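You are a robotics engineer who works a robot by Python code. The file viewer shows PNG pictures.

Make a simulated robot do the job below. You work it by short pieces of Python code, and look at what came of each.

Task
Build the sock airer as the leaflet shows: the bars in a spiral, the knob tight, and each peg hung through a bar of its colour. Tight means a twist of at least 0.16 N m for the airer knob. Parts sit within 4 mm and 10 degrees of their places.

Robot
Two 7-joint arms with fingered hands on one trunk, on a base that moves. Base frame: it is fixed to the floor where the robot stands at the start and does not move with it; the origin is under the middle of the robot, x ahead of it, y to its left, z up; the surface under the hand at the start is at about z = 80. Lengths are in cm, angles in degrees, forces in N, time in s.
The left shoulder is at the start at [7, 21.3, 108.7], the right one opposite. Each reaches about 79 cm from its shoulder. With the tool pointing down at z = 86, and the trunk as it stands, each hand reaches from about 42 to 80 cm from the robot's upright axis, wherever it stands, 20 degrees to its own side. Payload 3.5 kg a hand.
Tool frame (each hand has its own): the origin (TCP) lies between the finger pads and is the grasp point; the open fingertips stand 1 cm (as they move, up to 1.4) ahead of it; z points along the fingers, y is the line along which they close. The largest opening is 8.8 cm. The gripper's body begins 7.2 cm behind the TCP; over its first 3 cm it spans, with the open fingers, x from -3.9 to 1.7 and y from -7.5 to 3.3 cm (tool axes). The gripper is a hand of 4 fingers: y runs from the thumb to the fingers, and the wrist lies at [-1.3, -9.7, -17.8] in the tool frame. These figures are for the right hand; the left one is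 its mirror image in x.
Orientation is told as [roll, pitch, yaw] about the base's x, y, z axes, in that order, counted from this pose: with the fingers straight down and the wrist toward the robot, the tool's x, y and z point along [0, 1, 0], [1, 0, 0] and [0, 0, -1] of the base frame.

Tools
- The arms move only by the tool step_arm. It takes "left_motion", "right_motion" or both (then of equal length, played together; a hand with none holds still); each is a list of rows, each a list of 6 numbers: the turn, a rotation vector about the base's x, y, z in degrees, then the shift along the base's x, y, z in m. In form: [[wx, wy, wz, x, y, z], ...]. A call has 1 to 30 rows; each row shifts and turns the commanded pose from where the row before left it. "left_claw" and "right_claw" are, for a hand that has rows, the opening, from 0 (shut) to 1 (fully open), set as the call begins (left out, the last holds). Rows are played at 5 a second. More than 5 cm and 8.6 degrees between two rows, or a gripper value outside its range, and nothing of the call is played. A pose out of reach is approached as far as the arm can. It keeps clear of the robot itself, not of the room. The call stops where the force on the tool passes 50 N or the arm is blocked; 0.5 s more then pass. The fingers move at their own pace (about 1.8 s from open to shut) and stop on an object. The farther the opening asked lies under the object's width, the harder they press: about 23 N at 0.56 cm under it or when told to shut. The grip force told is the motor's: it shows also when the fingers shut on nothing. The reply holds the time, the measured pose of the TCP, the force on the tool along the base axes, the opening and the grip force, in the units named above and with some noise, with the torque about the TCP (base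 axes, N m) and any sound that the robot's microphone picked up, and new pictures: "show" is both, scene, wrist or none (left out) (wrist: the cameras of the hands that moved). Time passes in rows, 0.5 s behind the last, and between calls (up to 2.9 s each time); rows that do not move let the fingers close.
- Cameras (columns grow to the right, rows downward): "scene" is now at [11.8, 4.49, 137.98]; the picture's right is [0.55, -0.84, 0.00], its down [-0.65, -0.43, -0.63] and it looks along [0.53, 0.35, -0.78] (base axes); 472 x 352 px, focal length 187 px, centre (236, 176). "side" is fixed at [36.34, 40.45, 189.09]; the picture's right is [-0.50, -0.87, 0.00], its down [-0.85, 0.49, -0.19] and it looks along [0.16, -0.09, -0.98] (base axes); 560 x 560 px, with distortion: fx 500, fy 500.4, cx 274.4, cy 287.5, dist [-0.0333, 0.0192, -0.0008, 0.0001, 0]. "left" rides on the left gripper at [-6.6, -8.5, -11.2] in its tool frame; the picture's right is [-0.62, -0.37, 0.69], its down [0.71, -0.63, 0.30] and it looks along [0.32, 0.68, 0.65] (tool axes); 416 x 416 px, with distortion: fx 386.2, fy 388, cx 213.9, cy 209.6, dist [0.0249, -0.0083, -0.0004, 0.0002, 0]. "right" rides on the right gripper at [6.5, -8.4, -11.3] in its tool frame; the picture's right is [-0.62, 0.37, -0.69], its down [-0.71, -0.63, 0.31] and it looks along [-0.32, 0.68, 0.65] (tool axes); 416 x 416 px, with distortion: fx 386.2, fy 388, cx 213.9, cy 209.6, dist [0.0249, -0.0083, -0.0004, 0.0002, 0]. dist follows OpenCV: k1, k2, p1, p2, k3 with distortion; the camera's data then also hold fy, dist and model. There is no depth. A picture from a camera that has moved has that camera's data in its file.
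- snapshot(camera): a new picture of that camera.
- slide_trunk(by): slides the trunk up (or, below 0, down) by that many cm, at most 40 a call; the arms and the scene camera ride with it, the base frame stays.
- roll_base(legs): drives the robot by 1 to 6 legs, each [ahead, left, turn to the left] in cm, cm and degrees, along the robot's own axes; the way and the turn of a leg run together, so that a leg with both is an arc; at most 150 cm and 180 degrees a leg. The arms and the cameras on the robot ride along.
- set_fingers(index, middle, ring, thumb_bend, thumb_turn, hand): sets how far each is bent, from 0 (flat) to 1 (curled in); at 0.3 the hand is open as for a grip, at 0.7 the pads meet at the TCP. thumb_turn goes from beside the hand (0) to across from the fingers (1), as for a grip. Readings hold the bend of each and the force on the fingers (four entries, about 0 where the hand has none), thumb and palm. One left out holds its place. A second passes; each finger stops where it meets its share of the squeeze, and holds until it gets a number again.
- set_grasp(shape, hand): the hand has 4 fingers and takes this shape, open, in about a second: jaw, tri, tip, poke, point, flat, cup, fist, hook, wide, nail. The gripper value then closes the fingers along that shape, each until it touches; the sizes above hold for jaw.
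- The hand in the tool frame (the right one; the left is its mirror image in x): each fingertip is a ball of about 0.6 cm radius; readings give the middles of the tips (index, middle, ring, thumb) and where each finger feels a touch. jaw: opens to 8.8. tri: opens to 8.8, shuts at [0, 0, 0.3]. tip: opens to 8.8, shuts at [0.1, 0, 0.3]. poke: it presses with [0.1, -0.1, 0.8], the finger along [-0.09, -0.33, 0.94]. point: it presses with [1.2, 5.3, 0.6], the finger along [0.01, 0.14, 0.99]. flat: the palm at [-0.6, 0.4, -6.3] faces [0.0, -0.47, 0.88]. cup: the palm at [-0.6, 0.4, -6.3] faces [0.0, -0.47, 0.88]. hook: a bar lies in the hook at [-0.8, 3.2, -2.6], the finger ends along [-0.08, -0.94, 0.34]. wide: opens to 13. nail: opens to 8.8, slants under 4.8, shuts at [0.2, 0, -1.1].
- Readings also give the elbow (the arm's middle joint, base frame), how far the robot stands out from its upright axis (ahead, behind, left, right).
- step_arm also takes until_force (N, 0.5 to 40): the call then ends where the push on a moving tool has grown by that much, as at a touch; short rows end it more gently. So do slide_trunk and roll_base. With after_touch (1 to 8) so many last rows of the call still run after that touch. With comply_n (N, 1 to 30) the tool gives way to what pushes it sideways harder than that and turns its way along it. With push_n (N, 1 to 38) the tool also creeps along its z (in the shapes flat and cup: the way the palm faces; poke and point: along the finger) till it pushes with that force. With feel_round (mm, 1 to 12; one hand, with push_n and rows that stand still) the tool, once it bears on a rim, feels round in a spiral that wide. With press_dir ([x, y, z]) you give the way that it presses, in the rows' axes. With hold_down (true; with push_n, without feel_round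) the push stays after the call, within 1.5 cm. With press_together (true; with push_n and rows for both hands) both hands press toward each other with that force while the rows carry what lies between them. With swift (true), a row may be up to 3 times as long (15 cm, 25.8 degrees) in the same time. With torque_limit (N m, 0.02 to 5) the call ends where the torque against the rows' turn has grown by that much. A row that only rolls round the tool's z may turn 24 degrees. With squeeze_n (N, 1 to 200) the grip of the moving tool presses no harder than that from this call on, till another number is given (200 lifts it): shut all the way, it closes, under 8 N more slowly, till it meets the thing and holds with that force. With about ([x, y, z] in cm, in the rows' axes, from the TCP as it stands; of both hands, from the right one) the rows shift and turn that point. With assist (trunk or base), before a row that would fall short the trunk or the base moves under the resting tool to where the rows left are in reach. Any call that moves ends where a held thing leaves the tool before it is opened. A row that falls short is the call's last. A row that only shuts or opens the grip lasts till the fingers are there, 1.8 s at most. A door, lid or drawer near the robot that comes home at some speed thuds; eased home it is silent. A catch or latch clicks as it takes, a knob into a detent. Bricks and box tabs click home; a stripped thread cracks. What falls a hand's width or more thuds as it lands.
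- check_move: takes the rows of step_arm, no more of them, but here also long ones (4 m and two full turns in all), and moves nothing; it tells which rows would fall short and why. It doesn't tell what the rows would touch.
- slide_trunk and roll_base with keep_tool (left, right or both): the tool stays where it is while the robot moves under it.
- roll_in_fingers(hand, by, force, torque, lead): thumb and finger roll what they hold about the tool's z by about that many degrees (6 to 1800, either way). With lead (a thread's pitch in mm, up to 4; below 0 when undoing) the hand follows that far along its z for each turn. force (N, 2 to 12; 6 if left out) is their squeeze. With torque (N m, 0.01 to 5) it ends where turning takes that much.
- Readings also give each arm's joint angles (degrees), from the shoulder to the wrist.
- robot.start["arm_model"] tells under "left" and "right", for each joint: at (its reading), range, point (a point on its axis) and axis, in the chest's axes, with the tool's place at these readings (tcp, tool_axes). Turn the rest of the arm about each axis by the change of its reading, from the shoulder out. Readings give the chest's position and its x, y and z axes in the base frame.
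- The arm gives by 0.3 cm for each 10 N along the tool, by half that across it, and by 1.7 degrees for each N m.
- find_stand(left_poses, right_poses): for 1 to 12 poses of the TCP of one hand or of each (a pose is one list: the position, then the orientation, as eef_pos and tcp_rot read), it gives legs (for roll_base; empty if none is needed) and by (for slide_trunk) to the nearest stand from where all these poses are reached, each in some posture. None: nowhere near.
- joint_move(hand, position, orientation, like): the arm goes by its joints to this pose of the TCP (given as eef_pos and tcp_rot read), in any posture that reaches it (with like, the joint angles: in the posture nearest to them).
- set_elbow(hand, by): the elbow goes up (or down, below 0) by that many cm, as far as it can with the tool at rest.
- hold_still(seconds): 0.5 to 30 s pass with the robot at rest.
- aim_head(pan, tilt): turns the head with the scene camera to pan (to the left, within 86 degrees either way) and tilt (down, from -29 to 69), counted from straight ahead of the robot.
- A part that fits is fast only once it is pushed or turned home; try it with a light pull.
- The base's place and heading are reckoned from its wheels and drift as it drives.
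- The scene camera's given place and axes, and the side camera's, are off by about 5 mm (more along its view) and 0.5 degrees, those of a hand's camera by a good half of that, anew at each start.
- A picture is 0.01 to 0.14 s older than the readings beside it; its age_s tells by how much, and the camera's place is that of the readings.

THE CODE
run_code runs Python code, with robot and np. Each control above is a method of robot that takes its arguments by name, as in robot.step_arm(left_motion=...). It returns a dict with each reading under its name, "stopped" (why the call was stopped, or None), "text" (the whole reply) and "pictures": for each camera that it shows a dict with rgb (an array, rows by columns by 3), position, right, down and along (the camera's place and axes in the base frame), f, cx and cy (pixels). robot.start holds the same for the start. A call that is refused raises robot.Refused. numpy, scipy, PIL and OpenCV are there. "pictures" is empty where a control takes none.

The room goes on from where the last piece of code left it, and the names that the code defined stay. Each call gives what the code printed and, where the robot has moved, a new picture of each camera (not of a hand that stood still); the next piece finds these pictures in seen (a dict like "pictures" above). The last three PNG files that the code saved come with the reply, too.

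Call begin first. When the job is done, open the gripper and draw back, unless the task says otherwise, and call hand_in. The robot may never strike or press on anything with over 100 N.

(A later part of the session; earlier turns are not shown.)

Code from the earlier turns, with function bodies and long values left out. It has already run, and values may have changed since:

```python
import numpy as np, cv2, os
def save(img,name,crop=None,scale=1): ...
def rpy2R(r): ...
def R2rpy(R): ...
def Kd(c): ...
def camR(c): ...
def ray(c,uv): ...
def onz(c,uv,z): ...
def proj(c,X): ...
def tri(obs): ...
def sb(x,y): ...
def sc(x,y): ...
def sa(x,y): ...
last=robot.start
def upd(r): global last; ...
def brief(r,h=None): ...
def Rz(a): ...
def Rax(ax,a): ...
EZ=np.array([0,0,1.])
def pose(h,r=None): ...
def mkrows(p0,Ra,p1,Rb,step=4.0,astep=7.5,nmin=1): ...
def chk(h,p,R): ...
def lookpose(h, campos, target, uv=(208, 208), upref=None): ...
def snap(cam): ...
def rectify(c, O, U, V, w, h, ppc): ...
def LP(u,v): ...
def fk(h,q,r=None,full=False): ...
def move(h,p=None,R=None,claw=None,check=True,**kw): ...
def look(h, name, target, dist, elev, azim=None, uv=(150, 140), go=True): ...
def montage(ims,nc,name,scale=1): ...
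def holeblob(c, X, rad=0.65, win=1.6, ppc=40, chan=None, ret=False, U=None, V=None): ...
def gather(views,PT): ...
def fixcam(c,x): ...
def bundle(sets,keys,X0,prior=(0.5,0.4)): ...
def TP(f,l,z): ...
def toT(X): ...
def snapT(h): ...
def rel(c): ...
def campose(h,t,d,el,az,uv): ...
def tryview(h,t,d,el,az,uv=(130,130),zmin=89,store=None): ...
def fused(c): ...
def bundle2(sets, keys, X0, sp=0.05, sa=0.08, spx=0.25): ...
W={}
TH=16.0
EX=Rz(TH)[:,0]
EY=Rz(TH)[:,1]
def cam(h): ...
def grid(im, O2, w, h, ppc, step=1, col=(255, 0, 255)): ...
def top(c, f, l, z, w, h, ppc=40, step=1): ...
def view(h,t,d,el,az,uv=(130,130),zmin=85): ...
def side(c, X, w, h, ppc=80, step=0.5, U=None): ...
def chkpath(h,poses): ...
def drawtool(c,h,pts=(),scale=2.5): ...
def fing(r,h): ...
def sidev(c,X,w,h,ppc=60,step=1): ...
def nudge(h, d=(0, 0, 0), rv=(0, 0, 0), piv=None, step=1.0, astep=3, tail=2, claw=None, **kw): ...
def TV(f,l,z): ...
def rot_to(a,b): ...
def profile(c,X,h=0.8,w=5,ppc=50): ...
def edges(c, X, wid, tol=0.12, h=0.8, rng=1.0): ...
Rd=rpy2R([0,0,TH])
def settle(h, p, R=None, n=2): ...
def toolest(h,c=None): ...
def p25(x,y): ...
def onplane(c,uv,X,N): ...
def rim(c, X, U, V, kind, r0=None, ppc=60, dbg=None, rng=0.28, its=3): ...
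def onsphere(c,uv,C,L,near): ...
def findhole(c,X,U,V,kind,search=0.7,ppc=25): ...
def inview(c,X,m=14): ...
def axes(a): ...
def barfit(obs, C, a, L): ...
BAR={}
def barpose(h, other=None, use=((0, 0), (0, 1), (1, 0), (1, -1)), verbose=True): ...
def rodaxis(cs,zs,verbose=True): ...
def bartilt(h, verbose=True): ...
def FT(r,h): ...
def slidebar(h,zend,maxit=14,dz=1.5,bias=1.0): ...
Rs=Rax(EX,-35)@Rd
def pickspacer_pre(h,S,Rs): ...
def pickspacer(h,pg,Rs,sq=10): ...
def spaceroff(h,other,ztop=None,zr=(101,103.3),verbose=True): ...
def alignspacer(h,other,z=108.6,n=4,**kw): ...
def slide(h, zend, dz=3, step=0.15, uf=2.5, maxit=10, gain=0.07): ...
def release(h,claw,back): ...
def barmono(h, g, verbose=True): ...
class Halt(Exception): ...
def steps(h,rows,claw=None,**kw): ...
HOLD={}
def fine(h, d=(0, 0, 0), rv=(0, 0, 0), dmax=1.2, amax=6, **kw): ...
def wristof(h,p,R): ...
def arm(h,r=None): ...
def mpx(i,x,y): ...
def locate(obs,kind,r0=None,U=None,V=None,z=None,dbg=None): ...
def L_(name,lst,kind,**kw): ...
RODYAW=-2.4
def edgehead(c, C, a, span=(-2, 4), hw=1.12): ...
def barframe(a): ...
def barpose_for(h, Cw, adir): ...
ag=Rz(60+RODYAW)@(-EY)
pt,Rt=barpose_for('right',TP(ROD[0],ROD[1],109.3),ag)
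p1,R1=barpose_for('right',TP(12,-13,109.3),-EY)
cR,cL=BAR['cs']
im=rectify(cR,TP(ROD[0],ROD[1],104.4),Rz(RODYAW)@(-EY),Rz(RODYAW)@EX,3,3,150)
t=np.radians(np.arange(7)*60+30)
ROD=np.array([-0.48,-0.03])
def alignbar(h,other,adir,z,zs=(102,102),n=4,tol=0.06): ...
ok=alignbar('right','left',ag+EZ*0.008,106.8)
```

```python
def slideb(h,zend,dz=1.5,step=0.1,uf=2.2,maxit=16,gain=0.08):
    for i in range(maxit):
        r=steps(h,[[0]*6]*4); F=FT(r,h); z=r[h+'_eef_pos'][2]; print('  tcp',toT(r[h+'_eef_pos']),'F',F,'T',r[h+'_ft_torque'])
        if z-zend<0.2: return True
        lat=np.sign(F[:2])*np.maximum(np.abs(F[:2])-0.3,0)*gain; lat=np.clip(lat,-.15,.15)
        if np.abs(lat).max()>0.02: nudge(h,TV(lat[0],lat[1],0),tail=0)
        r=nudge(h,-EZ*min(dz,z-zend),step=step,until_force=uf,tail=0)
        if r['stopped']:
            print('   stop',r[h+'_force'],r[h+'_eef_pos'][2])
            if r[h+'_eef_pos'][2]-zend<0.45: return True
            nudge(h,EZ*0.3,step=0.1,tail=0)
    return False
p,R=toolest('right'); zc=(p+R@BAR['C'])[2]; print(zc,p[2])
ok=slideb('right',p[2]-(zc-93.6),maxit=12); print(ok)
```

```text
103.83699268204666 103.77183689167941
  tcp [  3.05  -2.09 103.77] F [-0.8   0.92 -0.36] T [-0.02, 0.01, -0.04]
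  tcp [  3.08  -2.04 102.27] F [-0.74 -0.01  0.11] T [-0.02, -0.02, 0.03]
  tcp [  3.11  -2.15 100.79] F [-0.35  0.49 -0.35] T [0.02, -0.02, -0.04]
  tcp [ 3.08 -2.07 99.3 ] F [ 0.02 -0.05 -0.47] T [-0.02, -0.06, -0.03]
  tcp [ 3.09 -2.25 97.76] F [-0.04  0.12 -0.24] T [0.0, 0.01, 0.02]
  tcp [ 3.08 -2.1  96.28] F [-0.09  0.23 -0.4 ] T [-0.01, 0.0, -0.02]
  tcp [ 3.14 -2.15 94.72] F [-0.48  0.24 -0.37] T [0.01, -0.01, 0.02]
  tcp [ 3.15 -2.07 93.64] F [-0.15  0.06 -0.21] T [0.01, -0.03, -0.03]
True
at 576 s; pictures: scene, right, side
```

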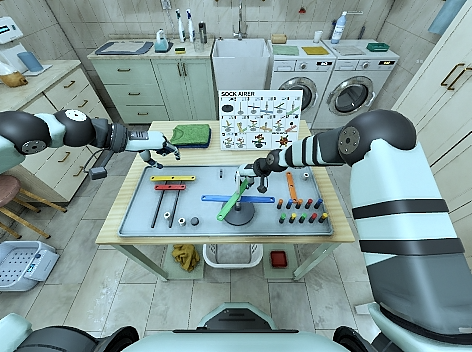

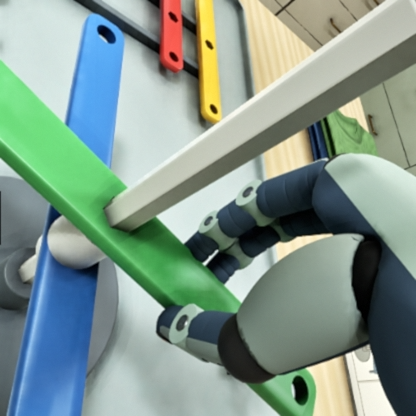

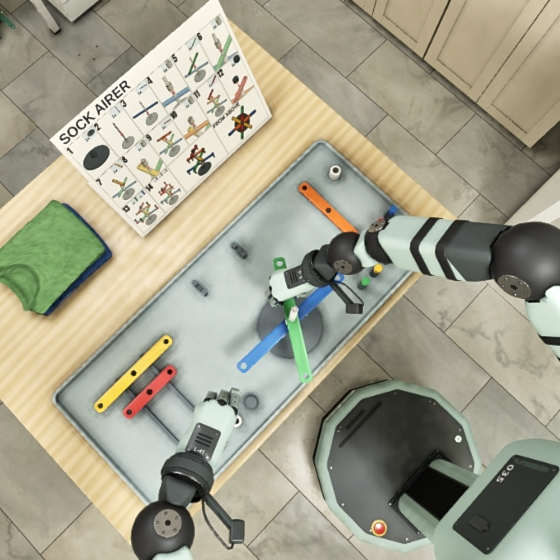

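```python
HOLD['right']=None
r=steps('right',[[0]*6]*4,claw=0.42); r=nudge('right',ag*1.5+EZ*4,step=1)
move('right',TP(2,-22,106),Rz(60)@Rd,step=2.5)
cR=view('right',TP(0,0,96),30,15,TH+88,(130,130),zmin=95)
save(sidev(cR,TP(ROD[0],ROD[1],95),16,16,50,1),'c.png')
move('left',TP(-4,28,100),Rs,step=3,astep=6); arm('left')
pg,S=pickspacer_pre('left',W['sp2'],Rs)
```

```text
[  5.53 -15.82  98.76] [ -5.78 -29.82 110.72] ok 97.3
left elbow [-38.32  50.71 124.23] j5 [-18.54  41.87 118.72] wrist [-13.83  39.09 113.99] q [133.6, 78.8, 34.4, 114.3, 26.2, -5.1, -42.5]
[-3.66 28.52 83.36] (np.float64(0.7284231527300875), np.float64(0.0), np.float64(0.007359123887221153)) [-3.63 28.57 83.36]
at 590 s; pictures: scene, right, left, side, c.png, a.png
```

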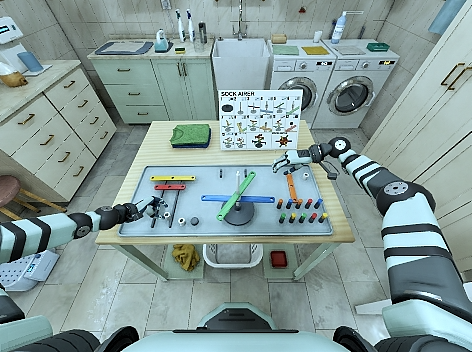

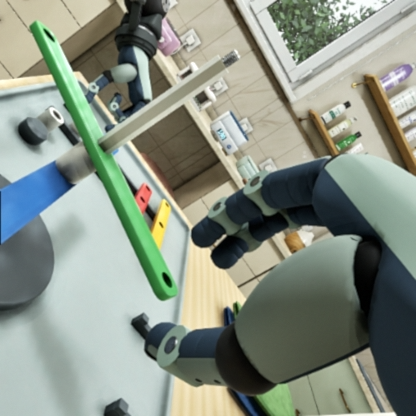

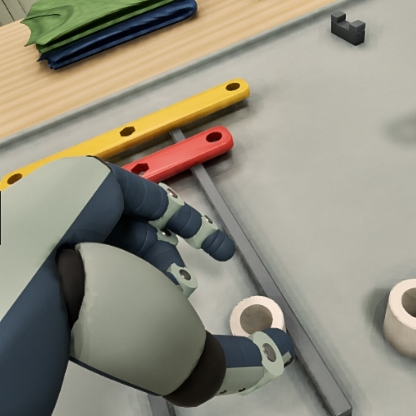

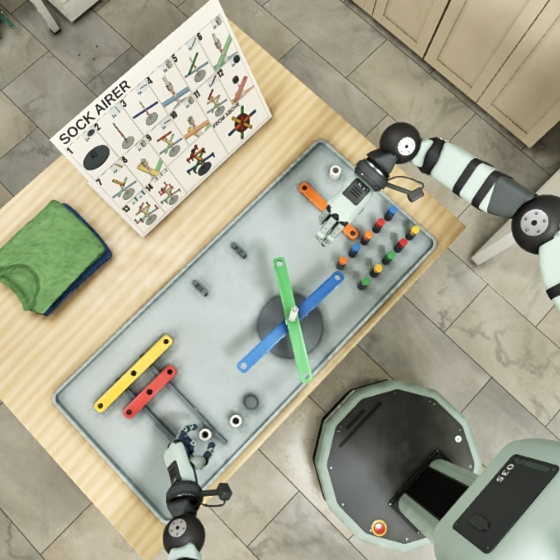

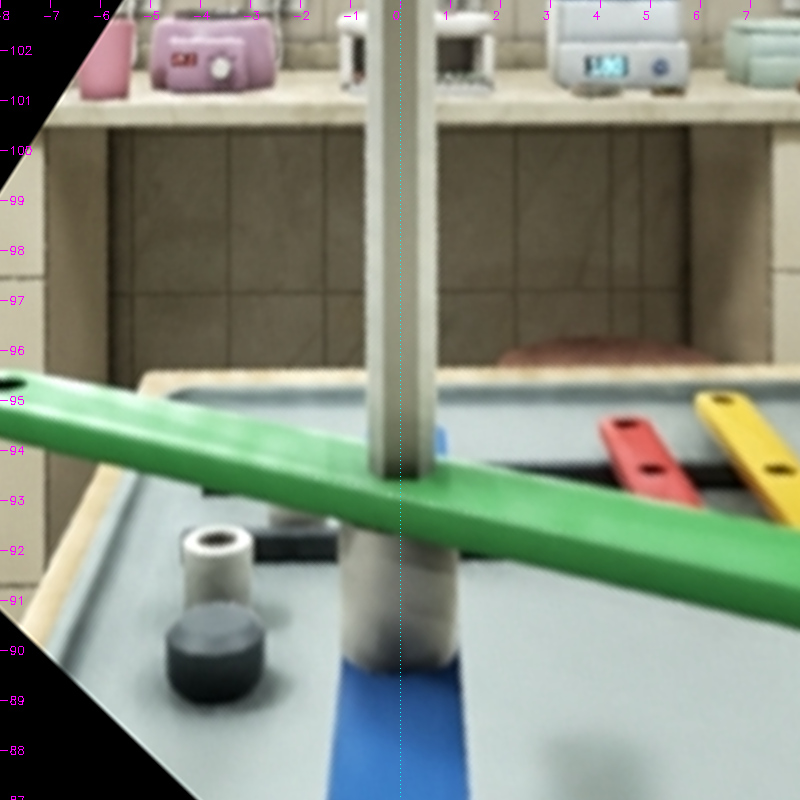

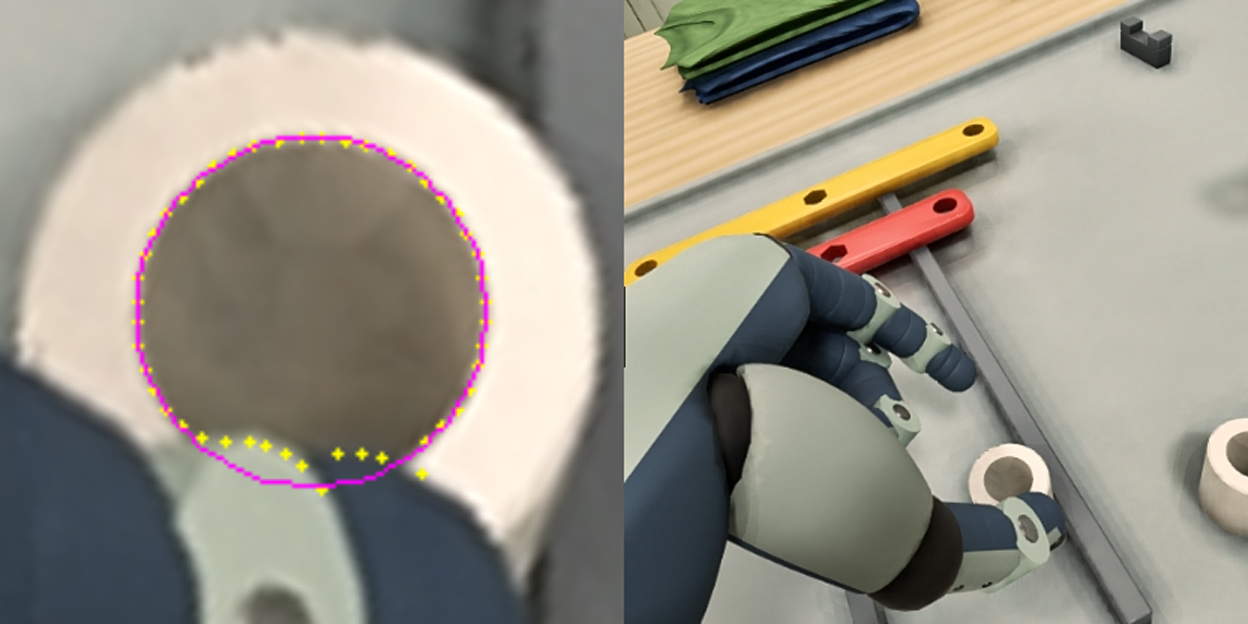

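```python
pickspacer('left',pg,Rs); assert 1.7<last['left_finger_gap']<2.5; HOLD['left']=1.6
def alignspacer(h,other,z=108.7,n=4,**kw):
    for i in range(n+1):
        d,zt,cs=spaceroff(h,other,**kw); ok=np.linalg.norm(d)<0.07 and abs(zt-z)<0.25
        if ok or i==n: break
        fine(h,TV(-d[0],-d[1],0)*(1 if i==0 else .8)+EZ*(z-zt),step=0.3,dmax=0.8)
    montage([sidev(c,TP(ROD[0],ROD[1],105.5),5,10,100,.5) for c in (cam(h),cam(other))],2,'b.png')
    return ok
move('left',TP(-3,24,109),Rs,step=3)
pt=TP(ROD[0]-0.1,ROD[1],106.5+1.65)-Rs@[0,0,0.28]
r=move('left',pt,Rs,step=2.5,tail=2)
cR=view('right',TP(ROD[0],ROD[1],105.5),25,8,TH+88,(130,130),zmin=95)
print(alignspacer('left','right'))
```

```text
[-3.58 28.76 82.48] [-3.63 28.73 82.44]
tips [[-0.03, 1.29, 0.28], [0.69, -0.29, -4.71], [1.98, -0.66, -5.24], [0.04, -1.58, 0.29]] ff [9.5, 0.0, 0.1, 0.0, 9.6, 0.0] gap 1.81 gf 10.1 {'left_touch': [[0.05, 0.93, 0.37], None, None, [0.03, -1.22, 0.25]]}
[0.21 0.17 0.27]
tips [[-0.03, 1.29, 0.28], [0.71, -0.24, -4.96], [2.09, -0.44, -5.41], [0.04, -1.58, 0.29]] ff [9.7, 0.0, 0.1, 0.1, 9.7, 0.0] gap 1.76 gf 10.2 {'left_touch': [[0.04, 0.99, 0.29], None, None, [-0.01, -1.22, 0.2]]}
[ 0.58 -0.12 -0.15]
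[  5.21 -11.13 105.6 ] [ -6.42 -36.81 111.01] ok 104.0
top z 109.29 H [-0.04 -0.03  1.28 14.41] O [ 0.1   0.15  0.12  2.46  2.48  1.42 23.84 22.43 35.32] off [0.01 0.01]
top z 108.59 H [-0.17 -0.08  1.3  18.99] O [ 0.06  0.04  0.1   2.42  2.34  1.42 27.04 12.79 36.06] off [-0.05  0.1 ]
top z 108.83 H [-0.14 -0.13  1.28 16.23] O [ 0.1   0.08  0.12  2.46  2.38  1.42 22.54 13.6  33.5 ] off [-0.03  0.01]
True
at 606 s; pictures: scene, right, left, side, a.png, b.png
```

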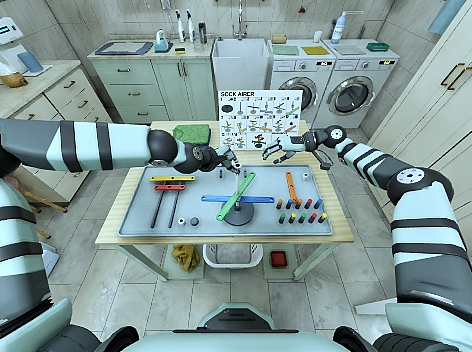

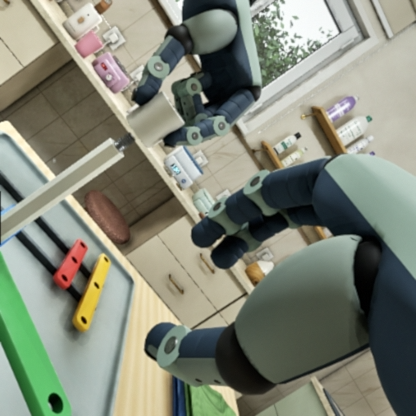

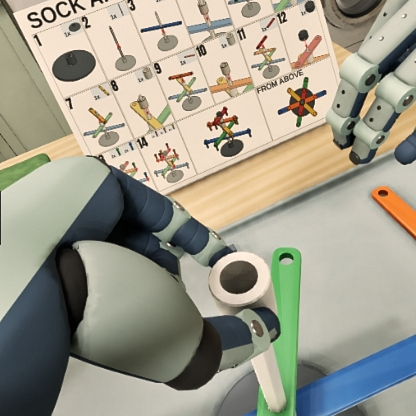

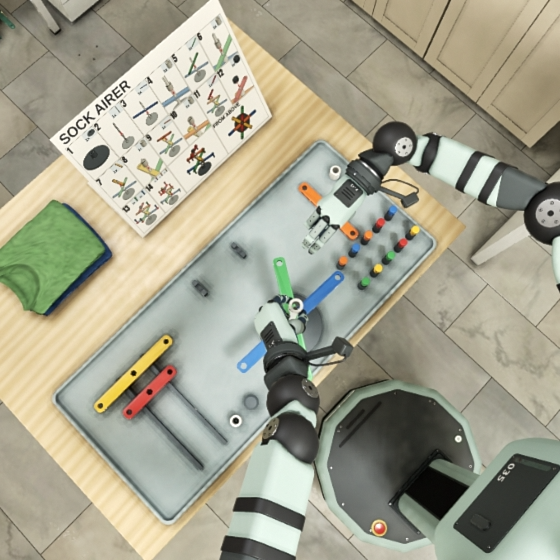

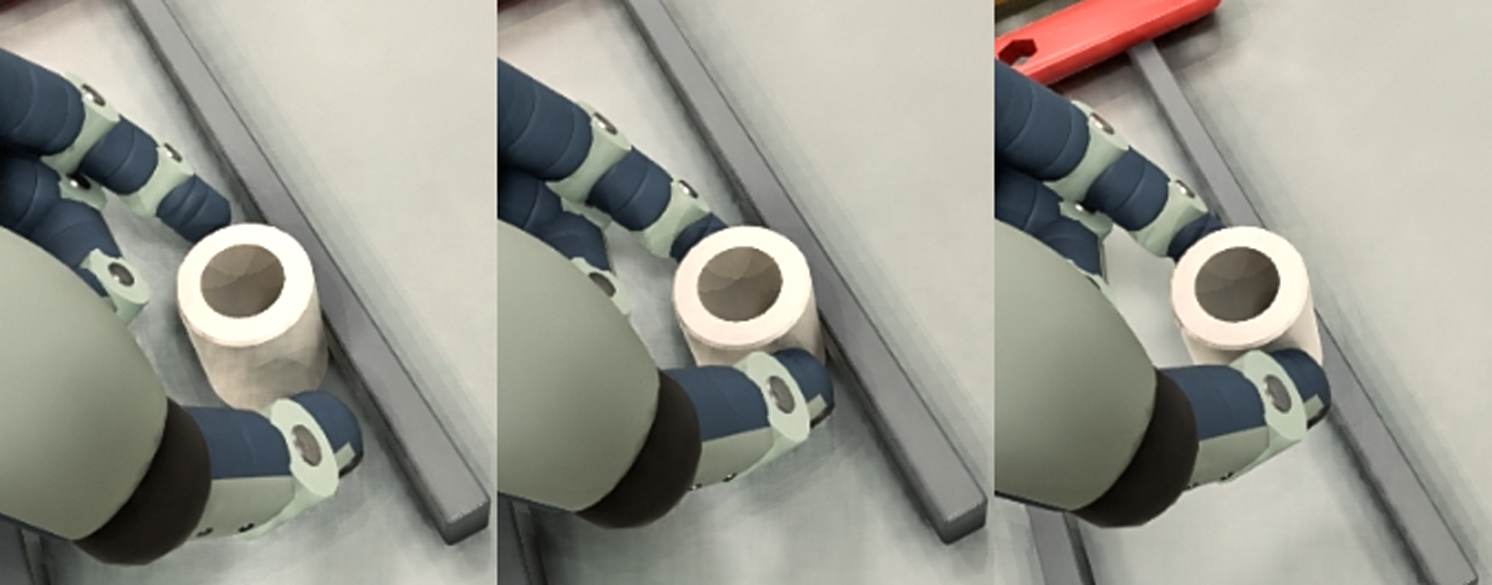

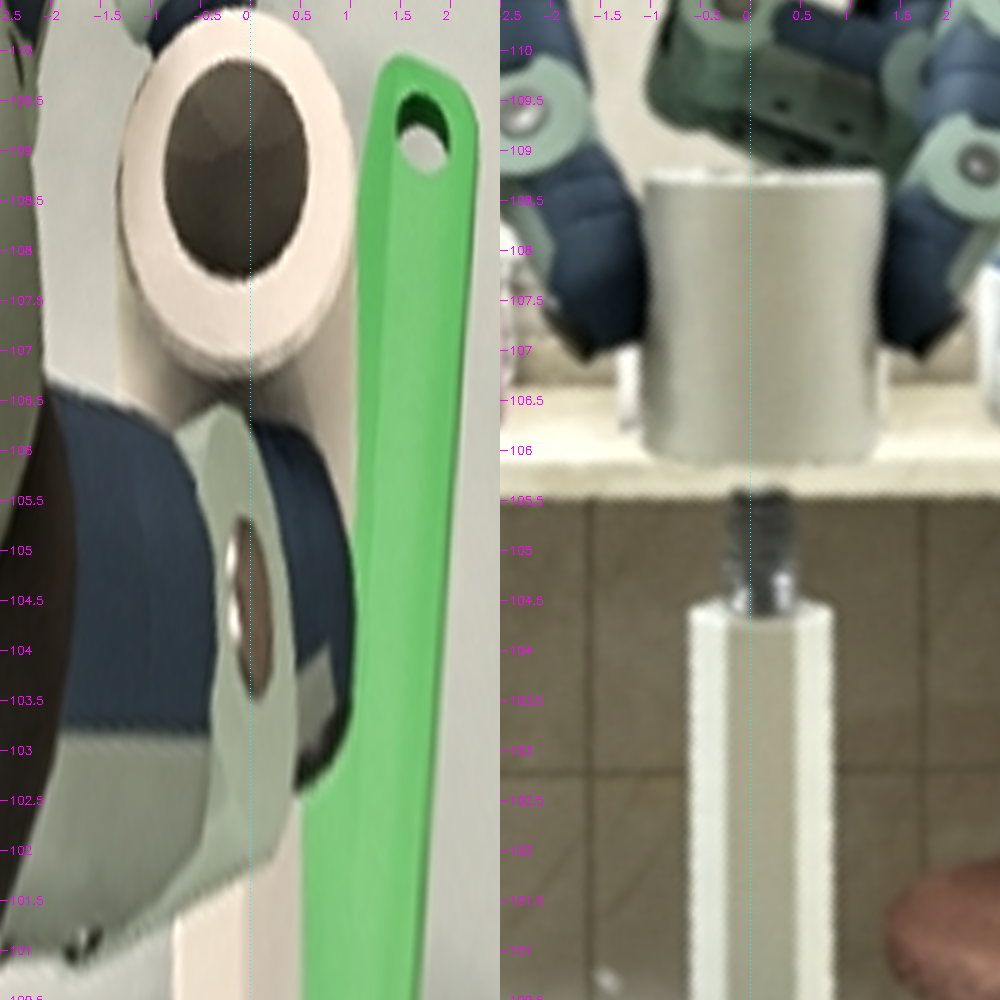

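```python
def putspacer(h,zseat,back):
    p,R=toolest(h); zb=(p+R@[0,0,0.28])[2]+1.15-2.8; zend=last[h+'_eef_pos'][2]-(zb-zseat)
    r=nudge(h,-EZ*3,step=0.1,until_force=2,tail=0)
    if r['stopped']: brief(r,h); raise Halt('spacer stopped on entry')
    if not slide(h,zend+0.1): raise Halt('spacer not down')
    r=nudge(h,-EZ*0.5,step=0.05,until_force=2.5,tail=0); print('seat',r[h+'_eef_pos'][2],zend,bool(r['stopped']))
    HOLD[h]=None; release(h,0.45,back)
putspacer('left',93.55,TV(0,4,3))
move('left',TP(4,26,101),Rd); upd(robot.set_grasp(shape='tri',hand='left'))
cR=view('right',TP(0,0,99),28,10,TH+88,(130,130),zmin=96)
save(sidev(cR,TP(ROD[0],ROD[1],97),12,16,50,1),'c.png')
print(toT(W['yeC']),toT(W['reC']))
```

```text
tcp [ -0.39   0.1  104.75] F [0.02 0.31 0.19]
  tcp [ -0.27   0.24 101.88] F [-0.2  -0.23  0.15]
  tcp [-0.39  0.23 98.79] F [-0.45  0.19  0.02]
  tcp [-0.32  0.3  95.79] F [-0.1  -0.   -0.26]
  tcp [-0.5   0.33 95.55] F [0.13 0.19 0.  ]
seat 95.48 95.4298338395737 True
[  5.59 -14.04 100.01] [ -6.23 -34.81 110.92] ok 98.4
[16.15 30.58 82.58] [10.89 30.81 82.6 ]
at 641 s; pictures: scene, right, left, side, c.png
```

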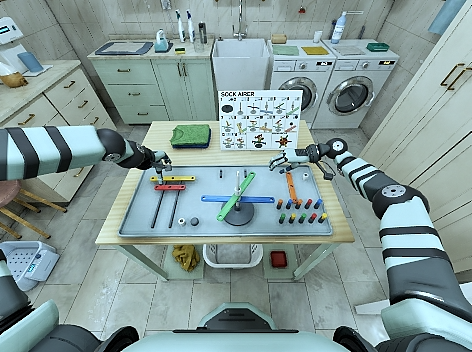

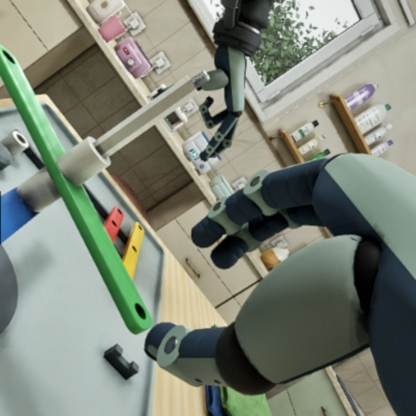

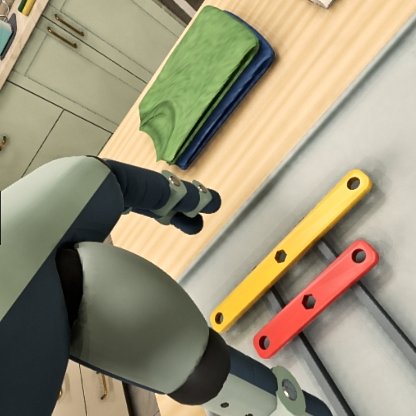

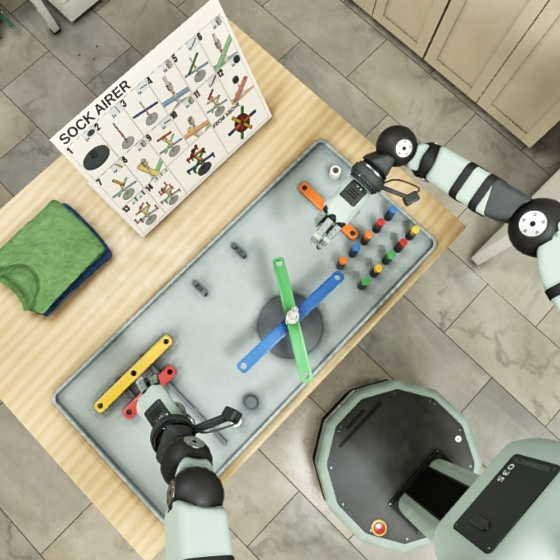

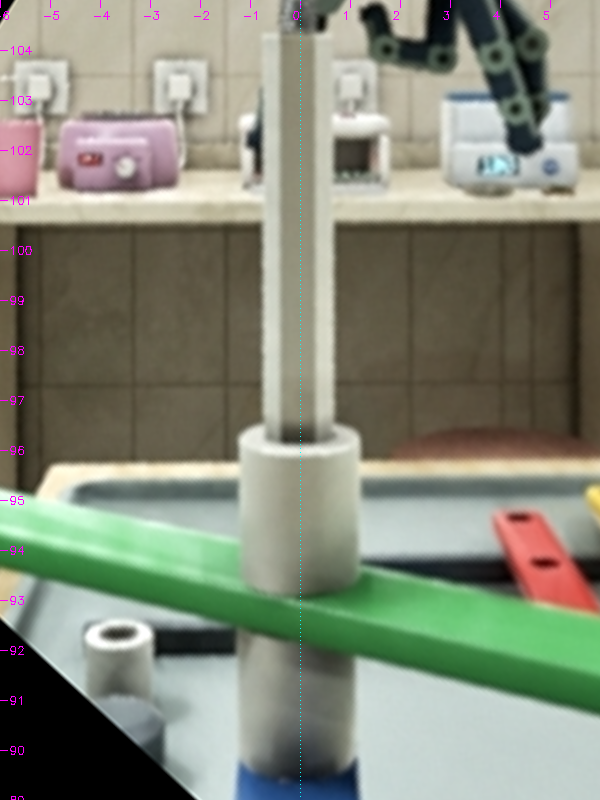

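```python
def pickbar(h,G,a,g,L,claw=0.39,pitch=-1.5):
    # G: top centre of the middle hole, a: along the bar toward the hand's side, g: offset of the grip
    def tp(G,a):
        N=barframe(a)[:,2]; x=a if h=='left' else -a
        R=Rax(x,pitch)@np.array([x,np.cross(-N,x),-N]).T
        return G+a*g-N*0.42+N*0.26,R
    pg,Rq=tp(G,a); move(h,pg+EZ*8,Rq,claw=claw,step=3); move(h,pg+EZ*3,Rq,step=1.5,until_force=3,tail=2); arm(h)
    c=cam(h); U,V=axes(a); X=findhole(c,G,U,V,'hex',0.6); o=rim(c,X,U,V,'hex'); sg=1 if U@a>0 else -1
    eh=edgehead(c,o[0],a,(-3,1.5)); print('hole',toT(o[0]),np.round(o[1:],3),np.round(eh,3))
    if not(np.linalg.norm(o[0]-G)<0.7 and o[3]<0.012 and abs(eh[0])<5 and eh[2]<0.04): raise Halt('bar not found')
    G=o[0]; a=Rz(eh[0])@a; pg,Rq=tp(G,a)
    r=move(h,pg,Rq,step=0.3,until_force=2.5,tail=2); settle(h,pg,Rq); p,R=toolest(h); t=R.T@(G+a*g-p); print('bar top in tool',t,r['stopped'])
    if abs(t[2]+0.16)>0.2: raise Halt('height off')
    r=steps(h,[[0]*6]*5,claw=0,squeeze_n=24); fing(r,h); HOLD[h]=1.3
    p,R=toolest(h); sx=-1 if h=='left' else 1
    BAR.update(L=L,C=np.array([sx*g,0,t[2]]),a=np.array([-sx*1.,0,0]),piv=np.array([0,-0.05,t[2]+0.08]))
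    barmono(h,g); r=nudge(h,EZ*2,step=0.3); barmono(h,g); upd(robot.hold_still(seconds=2)); fing(last,h); return barmono(h,g)
move('right',TP(0,-24,110),Rz(60)@Rd)
upd(robot.slide_trunk(by=-4))
C,a=pickbar('left',W['yeC'],EY,5.15,9.4)
```

```text
left elbow [-18.8   35.14 118.89] j5 [  0.74  35.9  108.05] wrist [  5.94  36.84 103.12] q [98.8, 29.3, 30.0, 52.3, 13.6, -10.4, -41.4]
hole [16.1  30.6  82.58] [0.62 0.03 0.  ] [-0.    1.16  0.  ]
bar top in tool [-0.   -0.02 -0.08] None
tips [[-0.89, 1.36, 0.32], [0.83, 1.41, 0.29], [2.08, -0.43, -5.36], [-0.04, -1.73, 0.19]] ff [12.5, 9.9, 0.1, 0.1, 22.2, 0.0] gap 1.52 gf 23.3 {'left_touch': [[-0.83, 0.99, 0.33], [0.87, 1.1, 0.23], None, [0.01, -1.35, 0.28]]}
C [15.67 30.48 82.7 ] tilt -2.23 head -4.22 [0.62 0.34 0.01] in tool [-5.29 -0.43 -0.25]
C [15.84 30.49 84.52] tilt 0.34 head -3.32 [0.62 0.82 0.01] in tool [-5.38 -0.35 -0.01]
tips [[-0.93, 1.28, 0.45], [0.83, 1.41, 0.29], [2.03, -0.37, -5.49], [0.04, -1.72, 0.33]] ff [13.3, 10.1, 0.0, 0.1, 23.4, 0.0] gap 1.38 gf 23.3 {'left_touch': [[-0.76, 1.0, 0.36], [0.9, 1.15, 0.37], None, [0.0, -1.37, 0.33]]}
C [15.69 30.57 84.49] tilt 0.69 head -4.98 [0.62 1.06 0.01] in tool [-5.3  -0.5   0.02]
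at 657 s; pictures: scene, right, left, side
```

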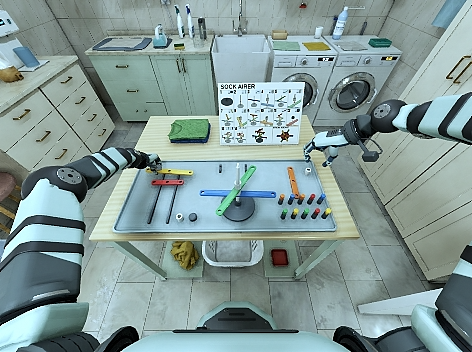

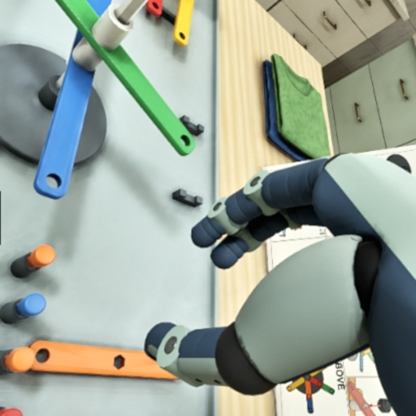

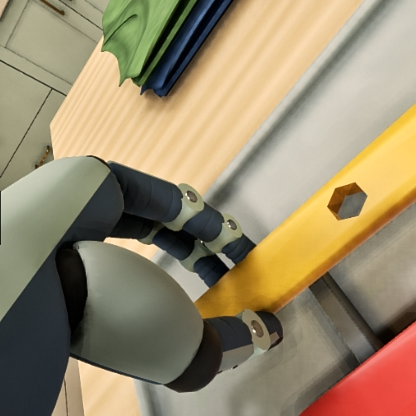

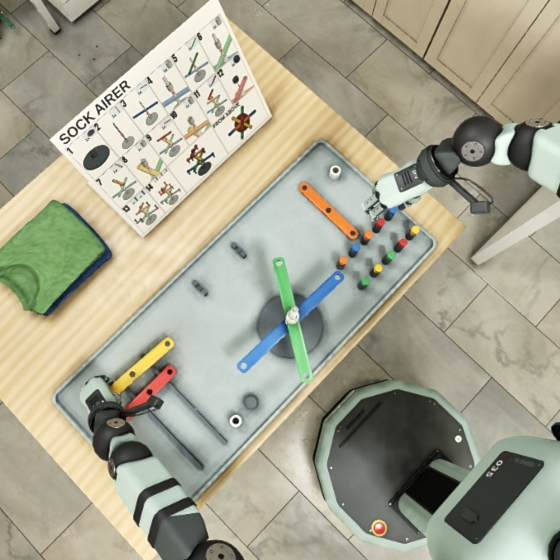

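```python
HOLD['left']=0.9
r=nudge('left',TV(-2,0,6),step=1); upd(robot.slide_trunk(by=4))
ay=Rz(-60+RODYAW)@EY
pt,Rt=barpose_for('left',TP(ROD[0],ROD[1],109.3),ay); print(toT(pt),R2rpy(Rt),toT(wristof('left',pt,Rt)))
p1,R1=barpose_for('left',TP(8,20,109.3),EY)
print(chkpath('left',[(p1,R1),(pt,Rt),(pt-EZ*13,Rt)]))
move('left',p1,R1,step=2,astep=3); C,a=barmono('left',5.15)
move('left',pt,Rt,step=1.5,astep=4,tail=2); C,a=barmono('left',5.15); arm('left'); fing(last,'left')
move('right',TP(-4,-24,115))
cR=view('right',TP(-1.5,-1,107),33,28,TH+62,(130,130),zmin=110)
C,a=barpose('left','right'); montage(BAR['dbg'],4,'a.png',2)
```

```text
[  4.26   2.39 109.3 ] [ -0.3   -1.38 -41.5 ] [ -0.    11.68 126.86]
every row is in reach
left fingertips at the last pose, as now bent (base frame): [[50.1, 33.2, 95.9], [50.8, 34.3, 96.0], [50.4, 36.5, 101.7], [47.8, 35.3, 96.0]]
C [  8.21  20.08 109.05] tilt 2.50 head 3.46 [ 0.62 -0.56  0.01] in tool [-5.17 -0.2   0.25]
C [ -0.16  -0.26 109.13] tilt 1.76 head -59.47 [ 0.62 -0.28  0.01] in tool [-5.29 -0.24  0.24]
left elbow [-21.49  28.28 137.59] j5 [ -5.02  14.72 130.93] wrist [  0.09  11.63 126.85] q [128.4, 16.8, 45.0, 85.5, 17.1, -26.0, -58.4]
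tips [[-0.69, 1.42, 0.42], [0.79, 1.39, 0.26], [2.03, -0.37, -5.49], [0.02, -1.66, 0.17]] ff [13.0, 9.9, 0.1, 0.0, 23.0, 0.0] gap 1.52 gf 23.0 {'left_touch': [[-0.67, 1.09, 0.31], [0.8, 1.06, 0.27], None, [0.0, -1.35, 0.13]]}
[ -4.2  -19.07 114.66] [ -4.71 -16.85  84.5 ] ok 113.7
reject 0 1 (np.float64(0.8237032686457301), np.float64(0.0), np.float64(0.0477921898640028))
t 670.9 C [ -0.06  -0.36 108.92] tilt 4.22 head -59.08 n 3 e 0.45 in tool [-5.27 -0.12  0.44] [ 1.    0.03 -0.09]
at 671 s; pictures: scene, right, left, side, a.png
```

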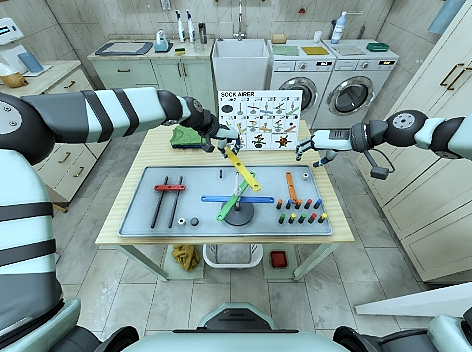

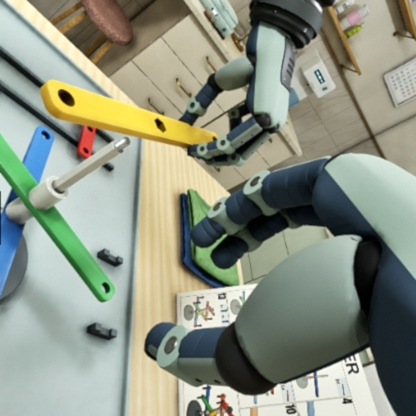

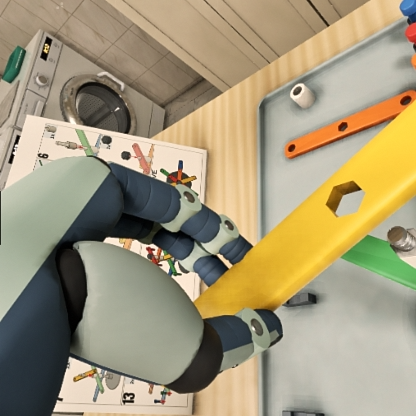

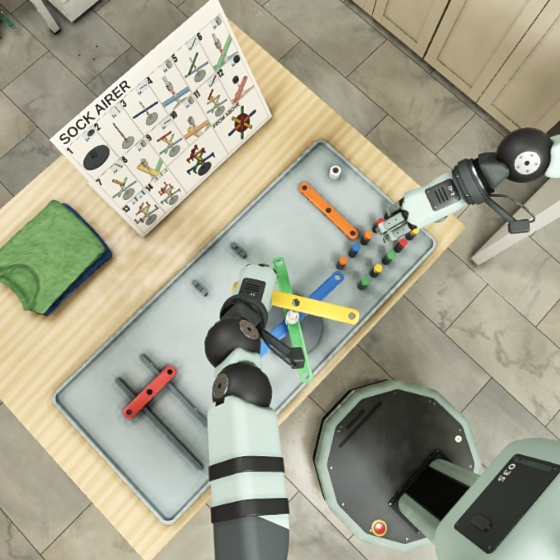

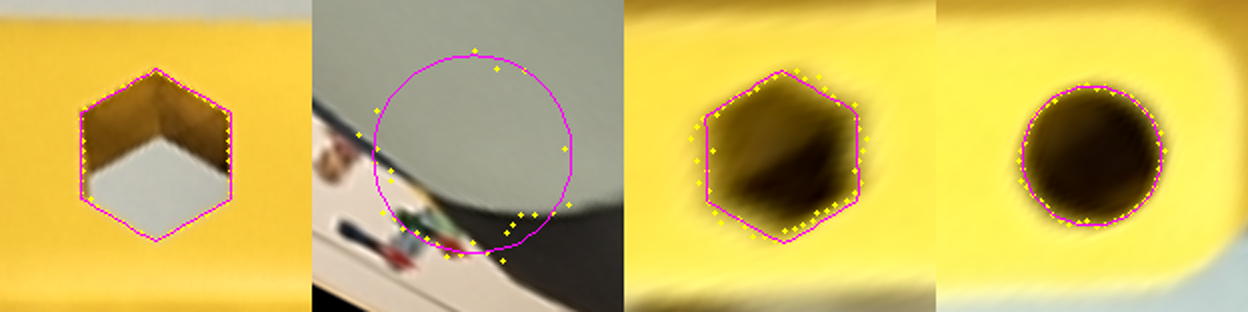

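```python
USE=((0,0),(1,0),(1,-1))
def alignbar(h,other,adir,z,zs=(102,102),n=4,tol=0.06,use=USE):
    for i in range(n+1):
        C,a=barpose(h,other,use=use); 
        ax=rodaxis(BAR['cs'],zs,i>0) if C[2]<107.6 else ROD
        rv=rot_to(a,adir); d=TP(ax[0],ax[1],z)-C
        print('  axis',ax,'d',np.array([d@k for k in (EX,EY,EZ)]),'rv',rv)
        if np.linalg.norm(d[:2])<tol and abs(d[2])<0.2 and np.linalg.norm(rv)<1.0: return True
        if i==n: return np.linalg.norm(d[:2])<0.1 and np.linalg.norm(rv)<1.5
        if np.linalg.norm(rv)<0.6: rv=rv*0
        if i>0: d[:2]*=0.75
        d[2]=np.clip(d[2],-2,2)
        fine(h,d,rv,piv=C,step=0.5,astep=1.5)
ok=alignbar('left','right',ay+EZ*0.008,106.8,zs=(102.3,101.5)); print(ok)
if ok:
    r=nudge('left',-EZ*3.0,step=0.1,until_force=1.8,tail=0); brief(r,'left')
montage([sidev(c,TP(ROD[0],ROD[1],103.5),5,10,90,.5) for c in (cam('left'),cam('right'))],2,'b.png')
```

```text
t 670.9 C [ -0.05  -0.37 108.9 ] tilt 4.12 head -59.14 n 3 e 0.33 in tool [-5.27 -0.11  0.46] [ 1.    0.03 -0.09]
  axis [-0.48 -0.03] d [-0.43  0.34 -2.1 ] rv [-2.51  2.67 -3.25]
t 672.3 C [ -0.59   0.   106.86] tilt 0.24 head -61.91 n 3 e 0.11 in tool [-5.27 -0.11  0.45] [ 1.    0.02 -0.08]
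  rod -0.03 1.28 1.25 37.7
  rod 0.07 1.28 1.23 7.9
  axis [-0.42 -0.07] d [ 0.17 -0.07 -0.06] rv [ 0.16 -0.16 -0.49]
t 673.0 C [ -0.39  -0.03 106.78] tilt 0.71 head -62.27 n 3 e 0.21 in tool [-5.28 -0.12  0.44] [ 1.    0.03 -0.09]
  rod -0.12 1.26 1.24 36.8
  rod 0.07 1.28 1.23 9.7
  axis [-0.37  0.02] d [0.02 0.05 0.02] rv [-0.17  0.18 -0.13]
True
left pos [49.47, 34.75, 103.82] rot [-4.4, -1.4, -44.6] F [-0.6, 0.2, 0.0] T [0.02, -0.04, -0.02] gap 1.43 gf 23.1 q [120.6, 17.4, 44.8, 82.9, 14.0, -26.6, -62.9]
at 679 s; pictures: scene, left, side, b.png
```

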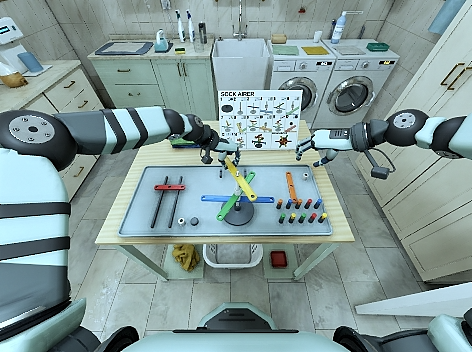

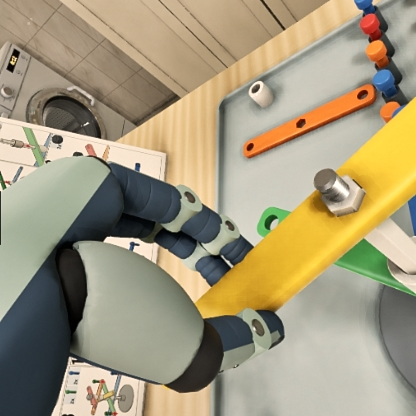

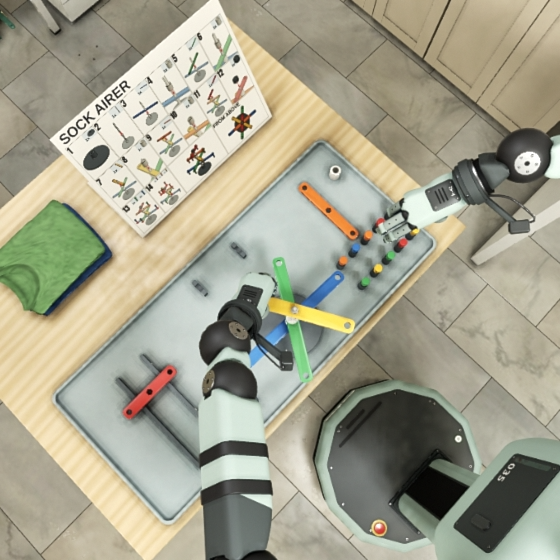

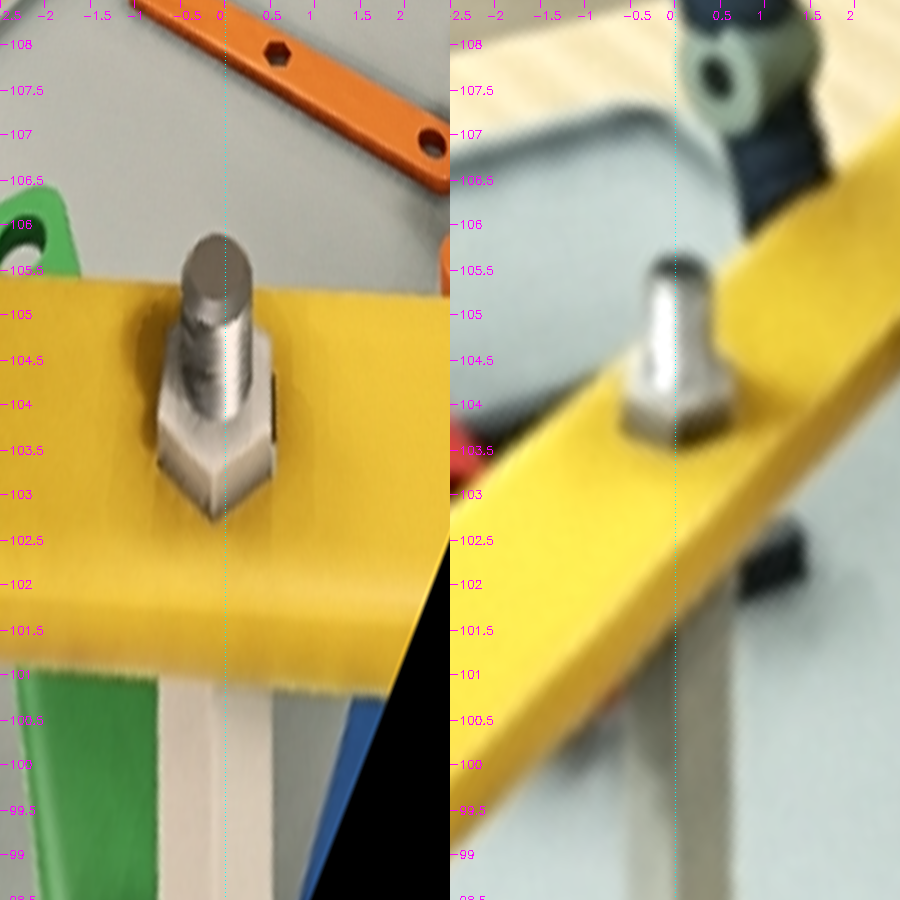

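```python
p,R=toolest('left'); zc=(p+R@BAR['C'])[2]; print(zc,p[2])
ok=slideb('left',p[2]-(zc-97.2),maxit=10); print(ok)
if ok:
    HOLD['left']=None
    r=steps('left',[[0]*6]*4,claw=0.42); r=nudge('left',ay*1.5+EZ*4,step=1)
    move('left',TP(2,22,105),Rz(-50)@Rd,step=2.5)
    upd(robot.set_grasp(shape='tip',hand='left'))
    move('left',TP(-5,25,100),Rs,step=3,astep=6); arm('left')
    cR=view('right',TP(0,0,100),30,10,TH+88,(130,130),zmin=96)
    save(sidev(cR,TP(ROD[0],ROD[1],97),12,16,50,1),'c.png')
    pg,S=pickspacer_pre('left',W['sp3'],Rs)
```

```text
103.78377512364526 103.81893321578114
  tcp [  4.26   2.4  103.84] F [ 0.43 -0.07 -0.07] T [0.03, 0.0, 0.0]
   stop [2.1, 2.1, -0.6] 102.31
  tcp [  4.24   2.45 102.63] F [ 0.85  0.5  -0.51] T [0.01, -0.04, 0.01]
  tcp [  4.21   2.44 101.24] F [-0.37  0.76 -0.15] T [0.0, 0.02, -0.03]
  tcp [ 4.23  2.43 99.69] F [ 0.2  -0.03 -0.42] T [0.01, -0.02, 0.01]
  tcp [ 4.35  2.51 98.19] F [ 0.02 -0.98  0.03] T [0.01, 0.02, 0.02]
  tcp [ 4.37  2.46 97.14] F [-0.39  0.48 -0.67] T [0.0, -0.04, -0.03]
True
left elbow [-37.23  49.99 126.5 ] j5 [-19.12  39.54 118.61] wrist [-14.7   36.26 113.92] q [139.8, 73.6, 23.9, 119.2, 19.3, -0.6, -37.7]
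[  5.52 -16.01 101.36] [ -6.23 -34.81 110.92] ok 99.8
[-6.12 22.23 83.35] (np.float64(0.7285963255445523), np.float64(0.0), np.float64(0.004871531778640581)) [-6.19 22.24 83.35]
at 718 s; pictures: scene, right, left, side, c.png, a.png
```

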